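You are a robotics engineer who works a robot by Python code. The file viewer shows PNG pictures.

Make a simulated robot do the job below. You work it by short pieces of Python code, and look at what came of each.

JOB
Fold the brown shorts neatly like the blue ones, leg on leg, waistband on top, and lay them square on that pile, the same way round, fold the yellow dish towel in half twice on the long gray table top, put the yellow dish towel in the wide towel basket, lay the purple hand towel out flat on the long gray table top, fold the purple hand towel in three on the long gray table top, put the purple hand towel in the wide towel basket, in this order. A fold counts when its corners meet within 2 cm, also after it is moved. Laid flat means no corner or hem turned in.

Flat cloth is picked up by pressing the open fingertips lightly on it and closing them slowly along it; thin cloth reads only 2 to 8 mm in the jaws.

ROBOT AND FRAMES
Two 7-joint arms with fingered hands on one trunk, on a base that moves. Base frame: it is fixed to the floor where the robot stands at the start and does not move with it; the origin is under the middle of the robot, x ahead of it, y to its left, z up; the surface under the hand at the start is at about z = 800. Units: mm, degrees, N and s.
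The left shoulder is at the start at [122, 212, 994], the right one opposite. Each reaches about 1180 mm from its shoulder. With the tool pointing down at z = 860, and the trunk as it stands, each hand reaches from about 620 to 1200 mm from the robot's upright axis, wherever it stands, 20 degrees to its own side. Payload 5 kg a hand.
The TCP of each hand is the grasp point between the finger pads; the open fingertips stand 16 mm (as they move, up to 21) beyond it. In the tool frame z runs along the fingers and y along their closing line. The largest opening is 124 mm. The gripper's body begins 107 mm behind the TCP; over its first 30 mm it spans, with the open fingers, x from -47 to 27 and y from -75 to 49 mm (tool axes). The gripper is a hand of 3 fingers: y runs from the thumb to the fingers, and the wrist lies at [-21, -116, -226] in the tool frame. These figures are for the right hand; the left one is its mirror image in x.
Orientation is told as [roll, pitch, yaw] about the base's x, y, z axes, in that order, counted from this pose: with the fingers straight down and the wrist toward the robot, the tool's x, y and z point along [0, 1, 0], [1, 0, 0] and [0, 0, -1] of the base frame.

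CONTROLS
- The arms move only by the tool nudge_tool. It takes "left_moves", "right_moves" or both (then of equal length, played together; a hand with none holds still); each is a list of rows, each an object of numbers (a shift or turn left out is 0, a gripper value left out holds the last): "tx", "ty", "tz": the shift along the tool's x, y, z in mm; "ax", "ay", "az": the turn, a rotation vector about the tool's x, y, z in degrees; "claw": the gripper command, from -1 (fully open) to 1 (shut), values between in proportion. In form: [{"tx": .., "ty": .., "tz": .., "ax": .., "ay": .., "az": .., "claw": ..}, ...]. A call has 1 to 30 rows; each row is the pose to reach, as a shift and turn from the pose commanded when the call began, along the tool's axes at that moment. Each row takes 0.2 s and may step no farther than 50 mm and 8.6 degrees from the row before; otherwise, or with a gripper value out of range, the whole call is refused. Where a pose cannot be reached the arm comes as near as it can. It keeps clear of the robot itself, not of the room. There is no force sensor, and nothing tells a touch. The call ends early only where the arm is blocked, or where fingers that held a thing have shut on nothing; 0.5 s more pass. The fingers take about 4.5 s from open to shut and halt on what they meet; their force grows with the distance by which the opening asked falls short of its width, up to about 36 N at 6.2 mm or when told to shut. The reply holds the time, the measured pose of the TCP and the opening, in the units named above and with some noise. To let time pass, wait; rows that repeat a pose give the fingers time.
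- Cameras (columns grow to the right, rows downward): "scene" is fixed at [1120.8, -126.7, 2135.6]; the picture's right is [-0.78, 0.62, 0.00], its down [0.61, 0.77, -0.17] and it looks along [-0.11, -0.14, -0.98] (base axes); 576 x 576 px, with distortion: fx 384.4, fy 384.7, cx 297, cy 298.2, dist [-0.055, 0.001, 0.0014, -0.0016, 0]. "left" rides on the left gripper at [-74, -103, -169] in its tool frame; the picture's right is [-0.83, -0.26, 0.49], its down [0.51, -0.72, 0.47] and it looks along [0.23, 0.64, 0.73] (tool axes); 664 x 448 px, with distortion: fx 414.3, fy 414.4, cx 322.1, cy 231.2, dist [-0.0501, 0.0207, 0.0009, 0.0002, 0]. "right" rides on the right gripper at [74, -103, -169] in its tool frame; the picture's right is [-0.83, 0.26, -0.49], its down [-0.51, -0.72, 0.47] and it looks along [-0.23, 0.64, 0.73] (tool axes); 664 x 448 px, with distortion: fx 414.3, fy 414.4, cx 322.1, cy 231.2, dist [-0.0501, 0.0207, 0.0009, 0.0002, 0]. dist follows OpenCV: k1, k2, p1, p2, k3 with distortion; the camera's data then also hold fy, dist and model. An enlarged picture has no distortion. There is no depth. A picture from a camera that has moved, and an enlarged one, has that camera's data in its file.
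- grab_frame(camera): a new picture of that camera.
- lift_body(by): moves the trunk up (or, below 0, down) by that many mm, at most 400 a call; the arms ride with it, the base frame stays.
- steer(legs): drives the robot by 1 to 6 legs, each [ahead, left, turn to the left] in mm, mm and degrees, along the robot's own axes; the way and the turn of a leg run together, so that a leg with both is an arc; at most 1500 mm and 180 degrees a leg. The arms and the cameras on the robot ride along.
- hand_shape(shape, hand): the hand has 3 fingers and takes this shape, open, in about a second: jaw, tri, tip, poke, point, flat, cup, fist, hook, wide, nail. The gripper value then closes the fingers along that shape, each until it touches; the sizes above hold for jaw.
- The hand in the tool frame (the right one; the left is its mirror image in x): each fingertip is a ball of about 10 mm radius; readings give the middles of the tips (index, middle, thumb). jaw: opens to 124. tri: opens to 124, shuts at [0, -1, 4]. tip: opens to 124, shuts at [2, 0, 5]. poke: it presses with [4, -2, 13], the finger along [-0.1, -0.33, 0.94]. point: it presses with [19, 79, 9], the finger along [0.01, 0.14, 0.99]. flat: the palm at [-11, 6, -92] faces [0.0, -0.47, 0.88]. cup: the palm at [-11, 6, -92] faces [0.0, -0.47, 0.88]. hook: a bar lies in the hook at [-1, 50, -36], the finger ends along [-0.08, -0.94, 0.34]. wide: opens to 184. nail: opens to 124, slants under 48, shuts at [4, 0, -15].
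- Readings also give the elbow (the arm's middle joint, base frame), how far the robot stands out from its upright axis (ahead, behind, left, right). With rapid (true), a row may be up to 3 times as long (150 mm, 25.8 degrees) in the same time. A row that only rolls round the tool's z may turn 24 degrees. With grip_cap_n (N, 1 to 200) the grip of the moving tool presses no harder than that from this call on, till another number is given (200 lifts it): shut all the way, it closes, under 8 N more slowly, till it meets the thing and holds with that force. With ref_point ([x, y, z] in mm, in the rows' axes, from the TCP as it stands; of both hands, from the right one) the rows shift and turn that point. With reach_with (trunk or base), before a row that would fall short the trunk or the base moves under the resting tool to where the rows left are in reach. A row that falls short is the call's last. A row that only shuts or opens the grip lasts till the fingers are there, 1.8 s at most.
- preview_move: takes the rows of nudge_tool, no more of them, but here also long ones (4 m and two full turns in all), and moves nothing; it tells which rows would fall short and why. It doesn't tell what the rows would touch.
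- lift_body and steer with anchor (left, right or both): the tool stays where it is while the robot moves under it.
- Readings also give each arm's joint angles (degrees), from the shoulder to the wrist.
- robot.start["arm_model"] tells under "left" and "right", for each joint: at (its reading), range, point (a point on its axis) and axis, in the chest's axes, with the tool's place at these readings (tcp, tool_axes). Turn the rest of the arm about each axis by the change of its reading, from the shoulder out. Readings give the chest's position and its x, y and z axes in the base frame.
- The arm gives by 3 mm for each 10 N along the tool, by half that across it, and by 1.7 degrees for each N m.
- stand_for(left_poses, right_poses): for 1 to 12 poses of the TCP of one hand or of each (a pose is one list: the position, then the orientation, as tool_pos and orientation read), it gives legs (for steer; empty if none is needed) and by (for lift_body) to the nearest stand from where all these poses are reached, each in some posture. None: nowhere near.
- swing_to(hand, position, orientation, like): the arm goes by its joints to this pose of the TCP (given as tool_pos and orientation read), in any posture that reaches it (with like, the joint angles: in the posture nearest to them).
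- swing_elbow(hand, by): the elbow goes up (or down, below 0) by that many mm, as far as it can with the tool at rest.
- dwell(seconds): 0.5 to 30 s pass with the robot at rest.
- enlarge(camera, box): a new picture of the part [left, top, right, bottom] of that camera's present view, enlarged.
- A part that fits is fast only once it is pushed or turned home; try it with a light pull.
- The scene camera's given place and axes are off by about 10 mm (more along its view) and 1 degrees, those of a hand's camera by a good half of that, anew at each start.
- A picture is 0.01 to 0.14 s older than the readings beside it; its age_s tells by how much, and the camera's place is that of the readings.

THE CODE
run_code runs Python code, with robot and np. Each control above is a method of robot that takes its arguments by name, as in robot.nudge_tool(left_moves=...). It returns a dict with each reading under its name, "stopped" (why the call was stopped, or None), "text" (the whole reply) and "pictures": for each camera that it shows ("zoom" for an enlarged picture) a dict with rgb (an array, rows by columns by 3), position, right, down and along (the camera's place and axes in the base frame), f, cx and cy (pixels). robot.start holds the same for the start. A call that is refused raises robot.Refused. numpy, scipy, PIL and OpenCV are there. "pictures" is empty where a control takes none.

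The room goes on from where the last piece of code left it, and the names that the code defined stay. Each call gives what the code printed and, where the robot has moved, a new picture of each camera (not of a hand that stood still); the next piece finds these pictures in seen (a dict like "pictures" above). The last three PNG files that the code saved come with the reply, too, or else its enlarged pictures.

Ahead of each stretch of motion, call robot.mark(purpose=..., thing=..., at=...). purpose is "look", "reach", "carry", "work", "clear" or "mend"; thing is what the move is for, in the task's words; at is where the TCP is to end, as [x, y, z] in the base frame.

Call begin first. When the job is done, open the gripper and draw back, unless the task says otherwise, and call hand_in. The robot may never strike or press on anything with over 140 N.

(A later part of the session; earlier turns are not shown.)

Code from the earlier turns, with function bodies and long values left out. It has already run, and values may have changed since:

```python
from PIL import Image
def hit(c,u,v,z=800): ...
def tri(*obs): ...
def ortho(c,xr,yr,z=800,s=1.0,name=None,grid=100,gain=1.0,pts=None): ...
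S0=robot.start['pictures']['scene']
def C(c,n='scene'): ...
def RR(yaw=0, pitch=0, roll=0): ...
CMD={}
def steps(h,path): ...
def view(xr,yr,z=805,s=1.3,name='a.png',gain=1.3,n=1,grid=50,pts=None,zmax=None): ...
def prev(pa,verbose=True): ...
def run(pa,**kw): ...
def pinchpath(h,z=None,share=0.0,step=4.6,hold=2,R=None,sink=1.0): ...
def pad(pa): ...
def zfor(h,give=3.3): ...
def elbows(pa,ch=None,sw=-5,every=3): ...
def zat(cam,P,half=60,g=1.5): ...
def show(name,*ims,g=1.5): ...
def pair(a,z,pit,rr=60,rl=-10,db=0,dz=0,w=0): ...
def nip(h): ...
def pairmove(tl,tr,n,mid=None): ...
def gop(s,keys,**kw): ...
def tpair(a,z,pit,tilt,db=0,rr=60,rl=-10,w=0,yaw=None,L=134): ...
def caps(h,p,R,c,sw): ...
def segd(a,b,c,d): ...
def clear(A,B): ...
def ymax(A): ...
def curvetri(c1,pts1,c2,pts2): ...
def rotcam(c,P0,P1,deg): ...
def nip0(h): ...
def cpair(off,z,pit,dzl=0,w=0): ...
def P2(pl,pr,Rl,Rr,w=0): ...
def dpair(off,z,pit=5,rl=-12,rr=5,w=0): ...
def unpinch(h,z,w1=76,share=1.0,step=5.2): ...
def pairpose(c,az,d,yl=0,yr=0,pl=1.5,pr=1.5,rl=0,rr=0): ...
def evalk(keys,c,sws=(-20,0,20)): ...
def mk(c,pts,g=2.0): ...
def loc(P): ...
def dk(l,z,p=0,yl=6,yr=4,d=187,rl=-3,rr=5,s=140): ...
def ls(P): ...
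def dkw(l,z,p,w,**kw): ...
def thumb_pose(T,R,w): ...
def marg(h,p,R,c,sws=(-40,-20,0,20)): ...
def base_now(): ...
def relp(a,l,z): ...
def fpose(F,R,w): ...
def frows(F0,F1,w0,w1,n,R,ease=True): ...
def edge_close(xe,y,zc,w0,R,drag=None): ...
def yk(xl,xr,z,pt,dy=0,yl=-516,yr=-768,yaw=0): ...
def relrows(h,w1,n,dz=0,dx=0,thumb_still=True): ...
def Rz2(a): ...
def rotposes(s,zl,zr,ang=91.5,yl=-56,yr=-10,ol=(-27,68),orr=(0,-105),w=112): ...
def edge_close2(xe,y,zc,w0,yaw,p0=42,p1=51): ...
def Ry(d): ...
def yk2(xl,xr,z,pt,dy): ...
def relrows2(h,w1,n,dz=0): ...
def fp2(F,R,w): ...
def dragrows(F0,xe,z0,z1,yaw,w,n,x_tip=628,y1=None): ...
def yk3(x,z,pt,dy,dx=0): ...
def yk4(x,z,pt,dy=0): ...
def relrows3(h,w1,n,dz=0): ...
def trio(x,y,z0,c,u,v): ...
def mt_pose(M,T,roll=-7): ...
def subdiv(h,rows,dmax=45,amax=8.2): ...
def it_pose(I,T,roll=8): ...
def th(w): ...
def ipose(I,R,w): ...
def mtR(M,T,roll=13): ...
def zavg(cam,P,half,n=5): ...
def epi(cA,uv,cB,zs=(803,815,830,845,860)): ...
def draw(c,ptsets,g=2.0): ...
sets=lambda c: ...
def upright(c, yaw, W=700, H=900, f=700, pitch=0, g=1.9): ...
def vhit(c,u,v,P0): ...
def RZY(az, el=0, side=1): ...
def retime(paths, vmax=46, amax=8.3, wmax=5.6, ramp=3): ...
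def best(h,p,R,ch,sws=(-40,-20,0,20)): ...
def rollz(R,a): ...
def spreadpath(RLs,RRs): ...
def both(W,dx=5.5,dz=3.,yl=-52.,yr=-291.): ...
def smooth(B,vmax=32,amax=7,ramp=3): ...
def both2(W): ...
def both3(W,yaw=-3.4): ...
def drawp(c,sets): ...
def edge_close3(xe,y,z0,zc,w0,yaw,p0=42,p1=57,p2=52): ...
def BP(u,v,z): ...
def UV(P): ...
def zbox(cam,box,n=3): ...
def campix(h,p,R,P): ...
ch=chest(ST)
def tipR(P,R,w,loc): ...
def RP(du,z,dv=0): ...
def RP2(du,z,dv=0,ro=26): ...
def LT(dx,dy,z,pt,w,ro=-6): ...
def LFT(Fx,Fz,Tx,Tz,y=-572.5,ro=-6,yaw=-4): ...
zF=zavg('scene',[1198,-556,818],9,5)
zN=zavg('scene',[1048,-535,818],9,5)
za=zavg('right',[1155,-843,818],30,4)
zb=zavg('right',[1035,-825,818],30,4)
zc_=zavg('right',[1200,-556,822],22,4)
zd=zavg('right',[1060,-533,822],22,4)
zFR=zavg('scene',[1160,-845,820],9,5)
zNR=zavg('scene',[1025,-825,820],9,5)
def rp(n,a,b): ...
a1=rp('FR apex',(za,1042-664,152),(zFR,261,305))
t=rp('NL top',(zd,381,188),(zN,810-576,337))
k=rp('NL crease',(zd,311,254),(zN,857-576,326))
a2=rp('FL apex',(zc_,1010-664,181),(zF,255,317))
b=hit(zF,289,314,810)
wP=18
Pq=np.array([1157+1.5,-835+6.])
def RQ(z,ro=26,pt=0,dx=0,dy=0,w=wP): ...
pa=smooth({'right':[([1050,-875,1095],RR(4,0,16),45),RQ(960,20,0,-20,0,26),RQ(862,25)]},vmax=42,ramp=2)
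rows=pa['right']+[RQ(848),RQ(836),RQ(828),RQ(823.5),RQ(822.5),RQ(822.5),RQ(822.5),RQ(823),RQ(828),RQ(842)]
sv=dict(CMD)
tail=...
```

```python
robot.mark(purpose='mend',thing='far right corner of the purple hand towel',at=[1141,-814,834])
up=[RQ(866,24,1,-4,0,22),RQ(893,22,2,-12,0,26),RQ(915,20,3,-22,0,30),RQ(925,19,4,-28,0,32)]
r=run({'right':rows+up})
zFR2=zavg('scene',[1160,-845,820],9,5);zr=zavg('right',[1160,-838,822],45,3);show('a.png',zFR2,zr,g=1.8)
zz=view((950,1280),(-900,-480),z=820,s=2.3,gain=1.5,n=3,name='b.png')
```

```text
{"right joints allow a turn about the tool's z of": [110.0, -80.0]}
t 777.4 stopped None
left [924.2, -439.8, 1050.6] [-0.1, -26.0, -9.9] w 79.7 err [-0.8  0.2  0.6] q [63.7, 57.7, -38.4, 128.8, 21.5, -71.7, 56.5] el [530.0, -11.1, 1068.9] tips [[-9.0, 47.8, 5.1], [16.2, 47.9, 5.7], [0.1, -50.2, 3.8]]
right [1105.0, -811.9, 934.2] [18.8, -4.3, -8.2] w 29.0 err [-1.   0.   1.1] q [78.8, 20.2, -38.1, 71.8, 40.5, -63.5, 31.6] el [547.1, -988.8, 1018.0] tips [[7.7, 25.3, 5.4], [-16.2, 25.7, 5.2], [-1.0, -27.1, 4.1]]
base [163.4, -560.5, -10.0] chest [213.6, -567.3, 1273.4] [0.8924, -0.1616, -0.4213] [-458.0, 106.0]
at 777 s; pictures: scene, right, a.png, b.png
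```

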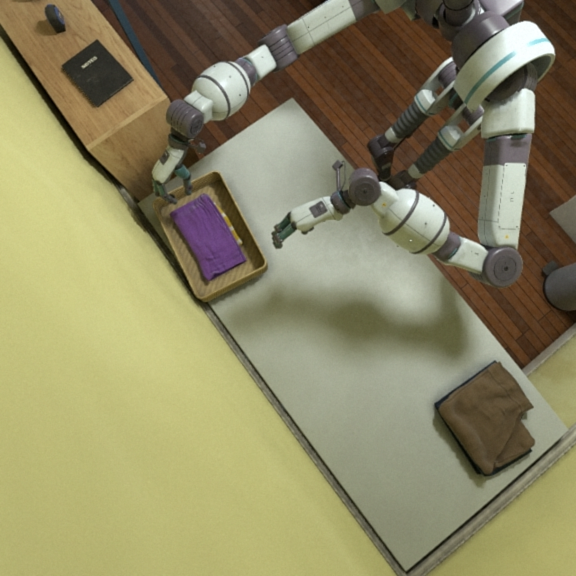

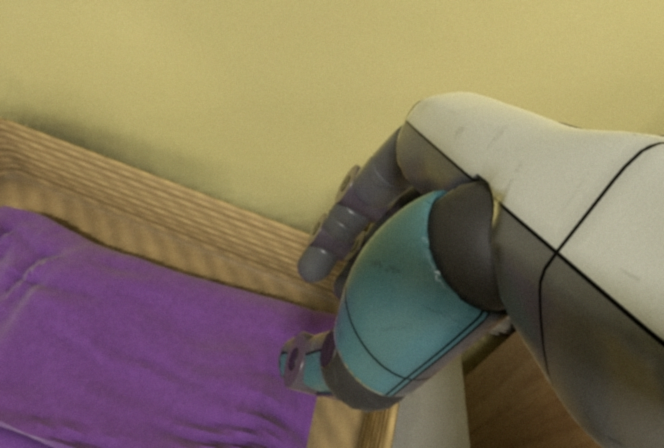

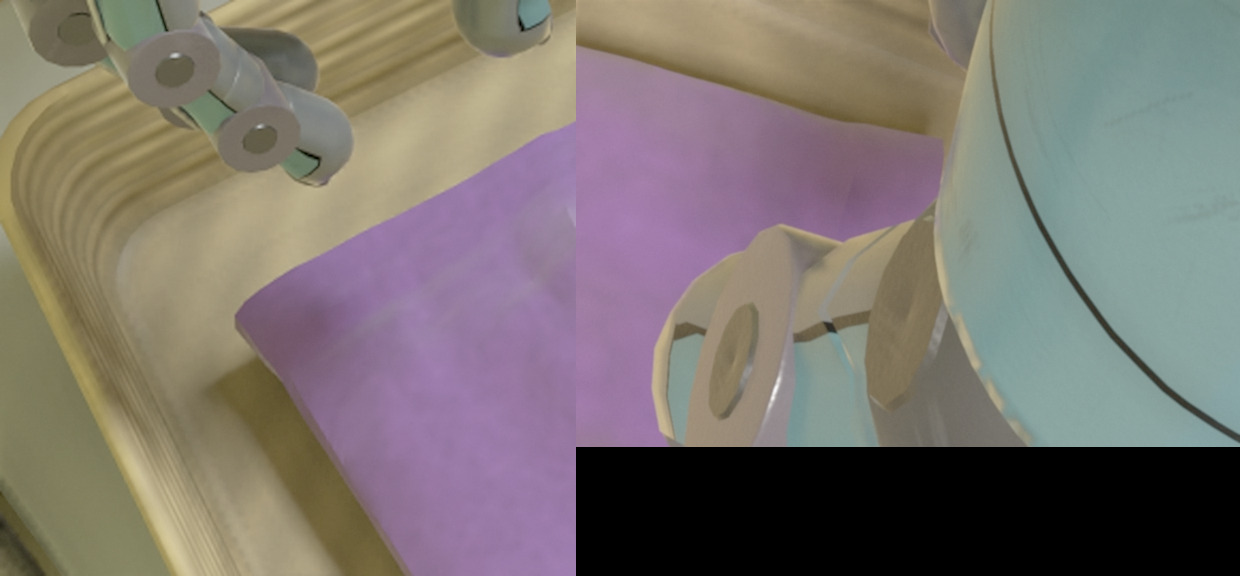

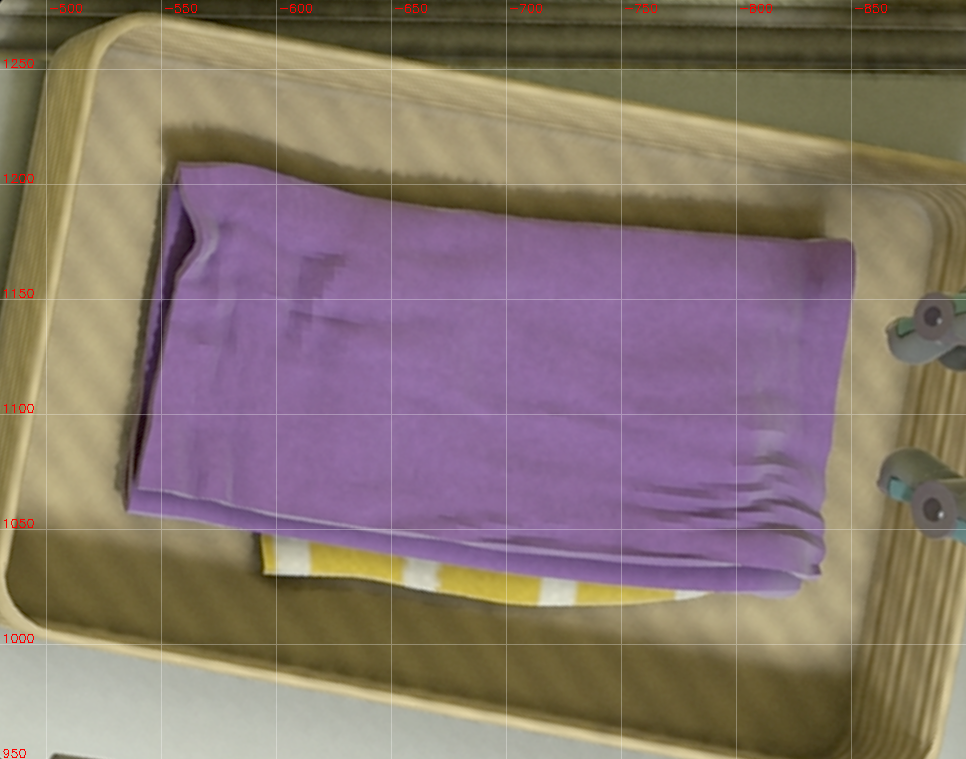

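```python
pa=smooth({'right':[([1060,-806,1000],RR(-10,12,10),50),([960,-800,1045],RR(-10,22,2),68),([870,-790,1052],RR(-10,26,0),80)]},vmax=36,ramp=2)
robot.mark(purpose='clear',thing='purple hand towel',at=[870,-790,1052])
r=run(pa);r=robot.dwell(seconds=1.0)
now=robot.grab_frame(camera='scene')['pictures']['scene']['rgb'];st=robot.start['pictures']['scene']['rgb']
Image.fromarray(np.hstack([st,now])).resize((1440,720)).save('b.png')
zz=view((900,1320),(-950,-450),z=820,s=1.9,gain=1.5,n=3,name='a.png')
zA_=C(S0);ortho(zA_,(900,1320),(-950,-450),z=820,s=1.9,grid=50,name='c.png',gain=1.5)
```

```text
{"right joints allow a turn about the tool's z of": [90.0, -250.0]}
t 779.9 stopped None
left [924.8, -439.5, 1050.2] [-0.1, -26.0, -9.9] w 79.7 err [-0.2  0.5  0.2] q [63.6, 57.7, -38.4, 128.7, 21.4, -71.6, 56.5] el [530.0, -11.1, 1068.9] tips [[-9.0, 47.8, 5.1], [16.2, 47.9, 5.7], [0.1, -50.2, 3.8]]
right [869.8, -789.1, 1053.0] [-0.1, -26.1, -10.0] w 76.8 err [-0.2  0.9  1. ] q [67.5, 35.5, -43.1, 126.9, 9.3, -87.4, 52.4] el [436.0, -1083.9, 987.3] tips [[8.6, 48.8, 4.7], [-16.4, 48.8, 4.2], [0.5, -48.9, 3.5]]
base [163.4, -560.5, -10.0] chest [213.6, -567.2, 1274.6] [0.8929, -0.1617, -0.4203] [-458.0, 106.0]
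at 781 s; pictures: scene, right, b.png, a.png, c.png
```

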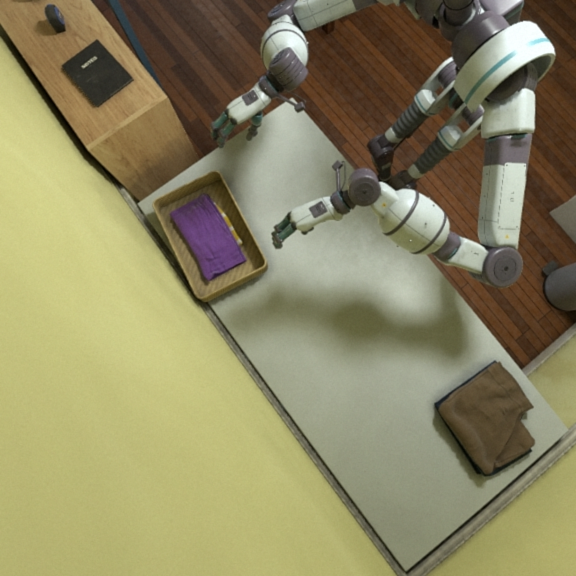

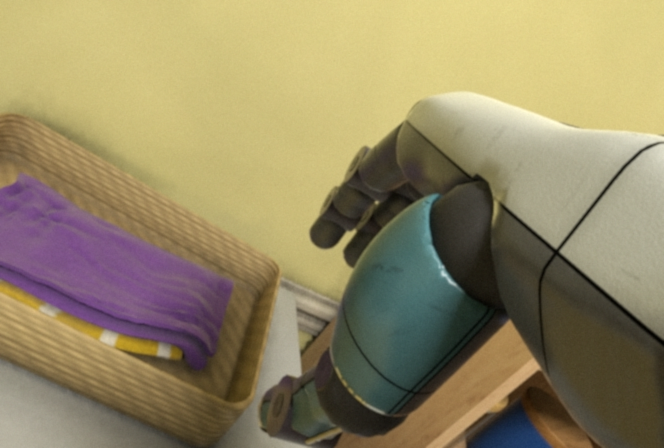

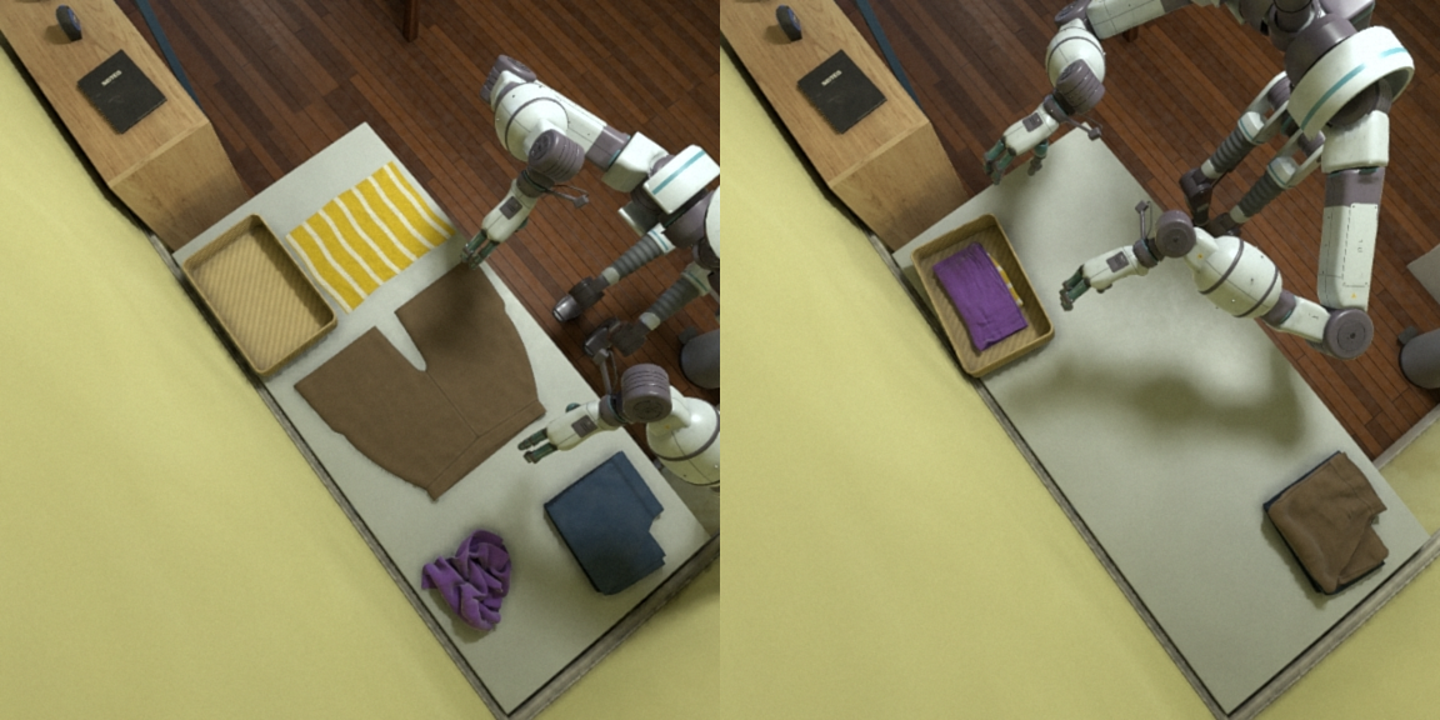

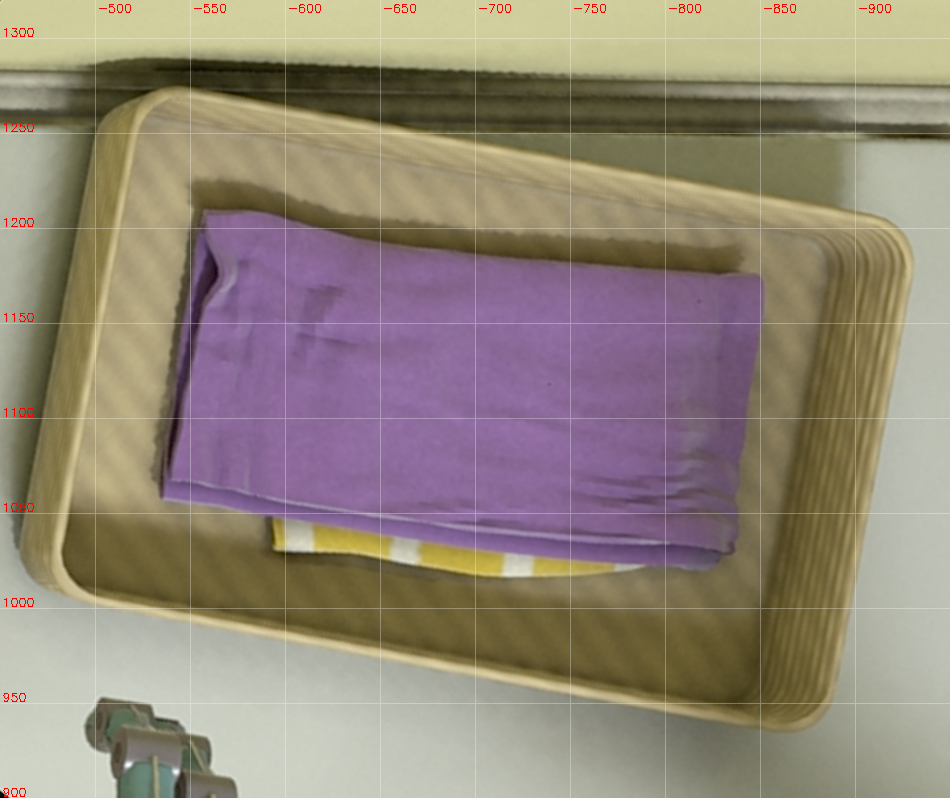

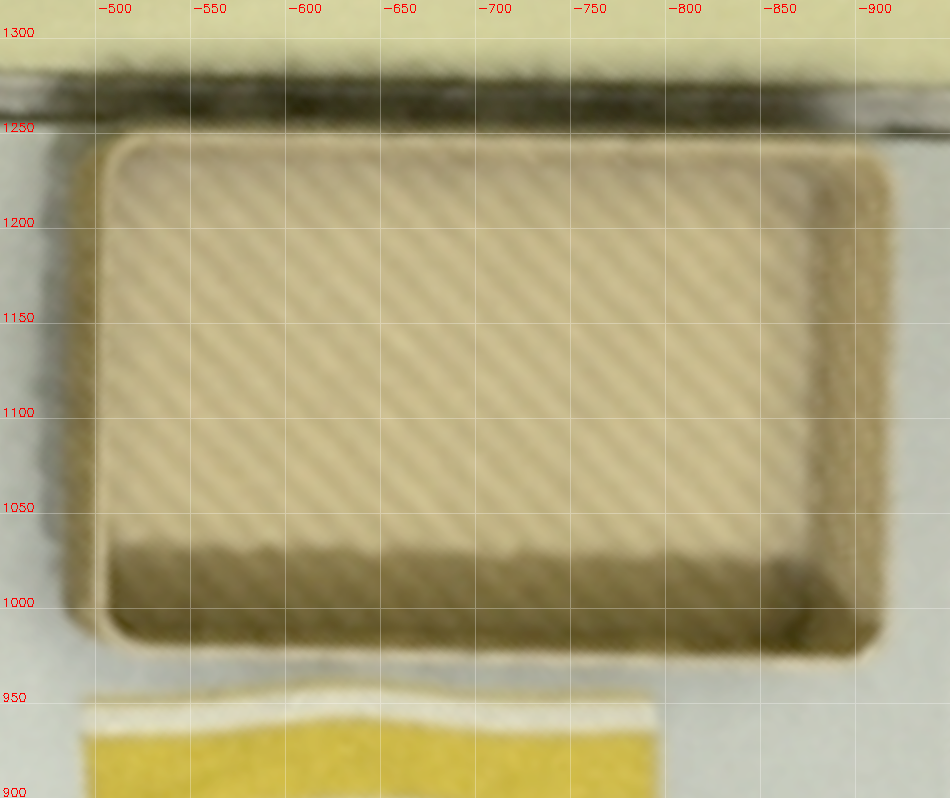

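Request:
hand_in()

```text
Handed in.
```

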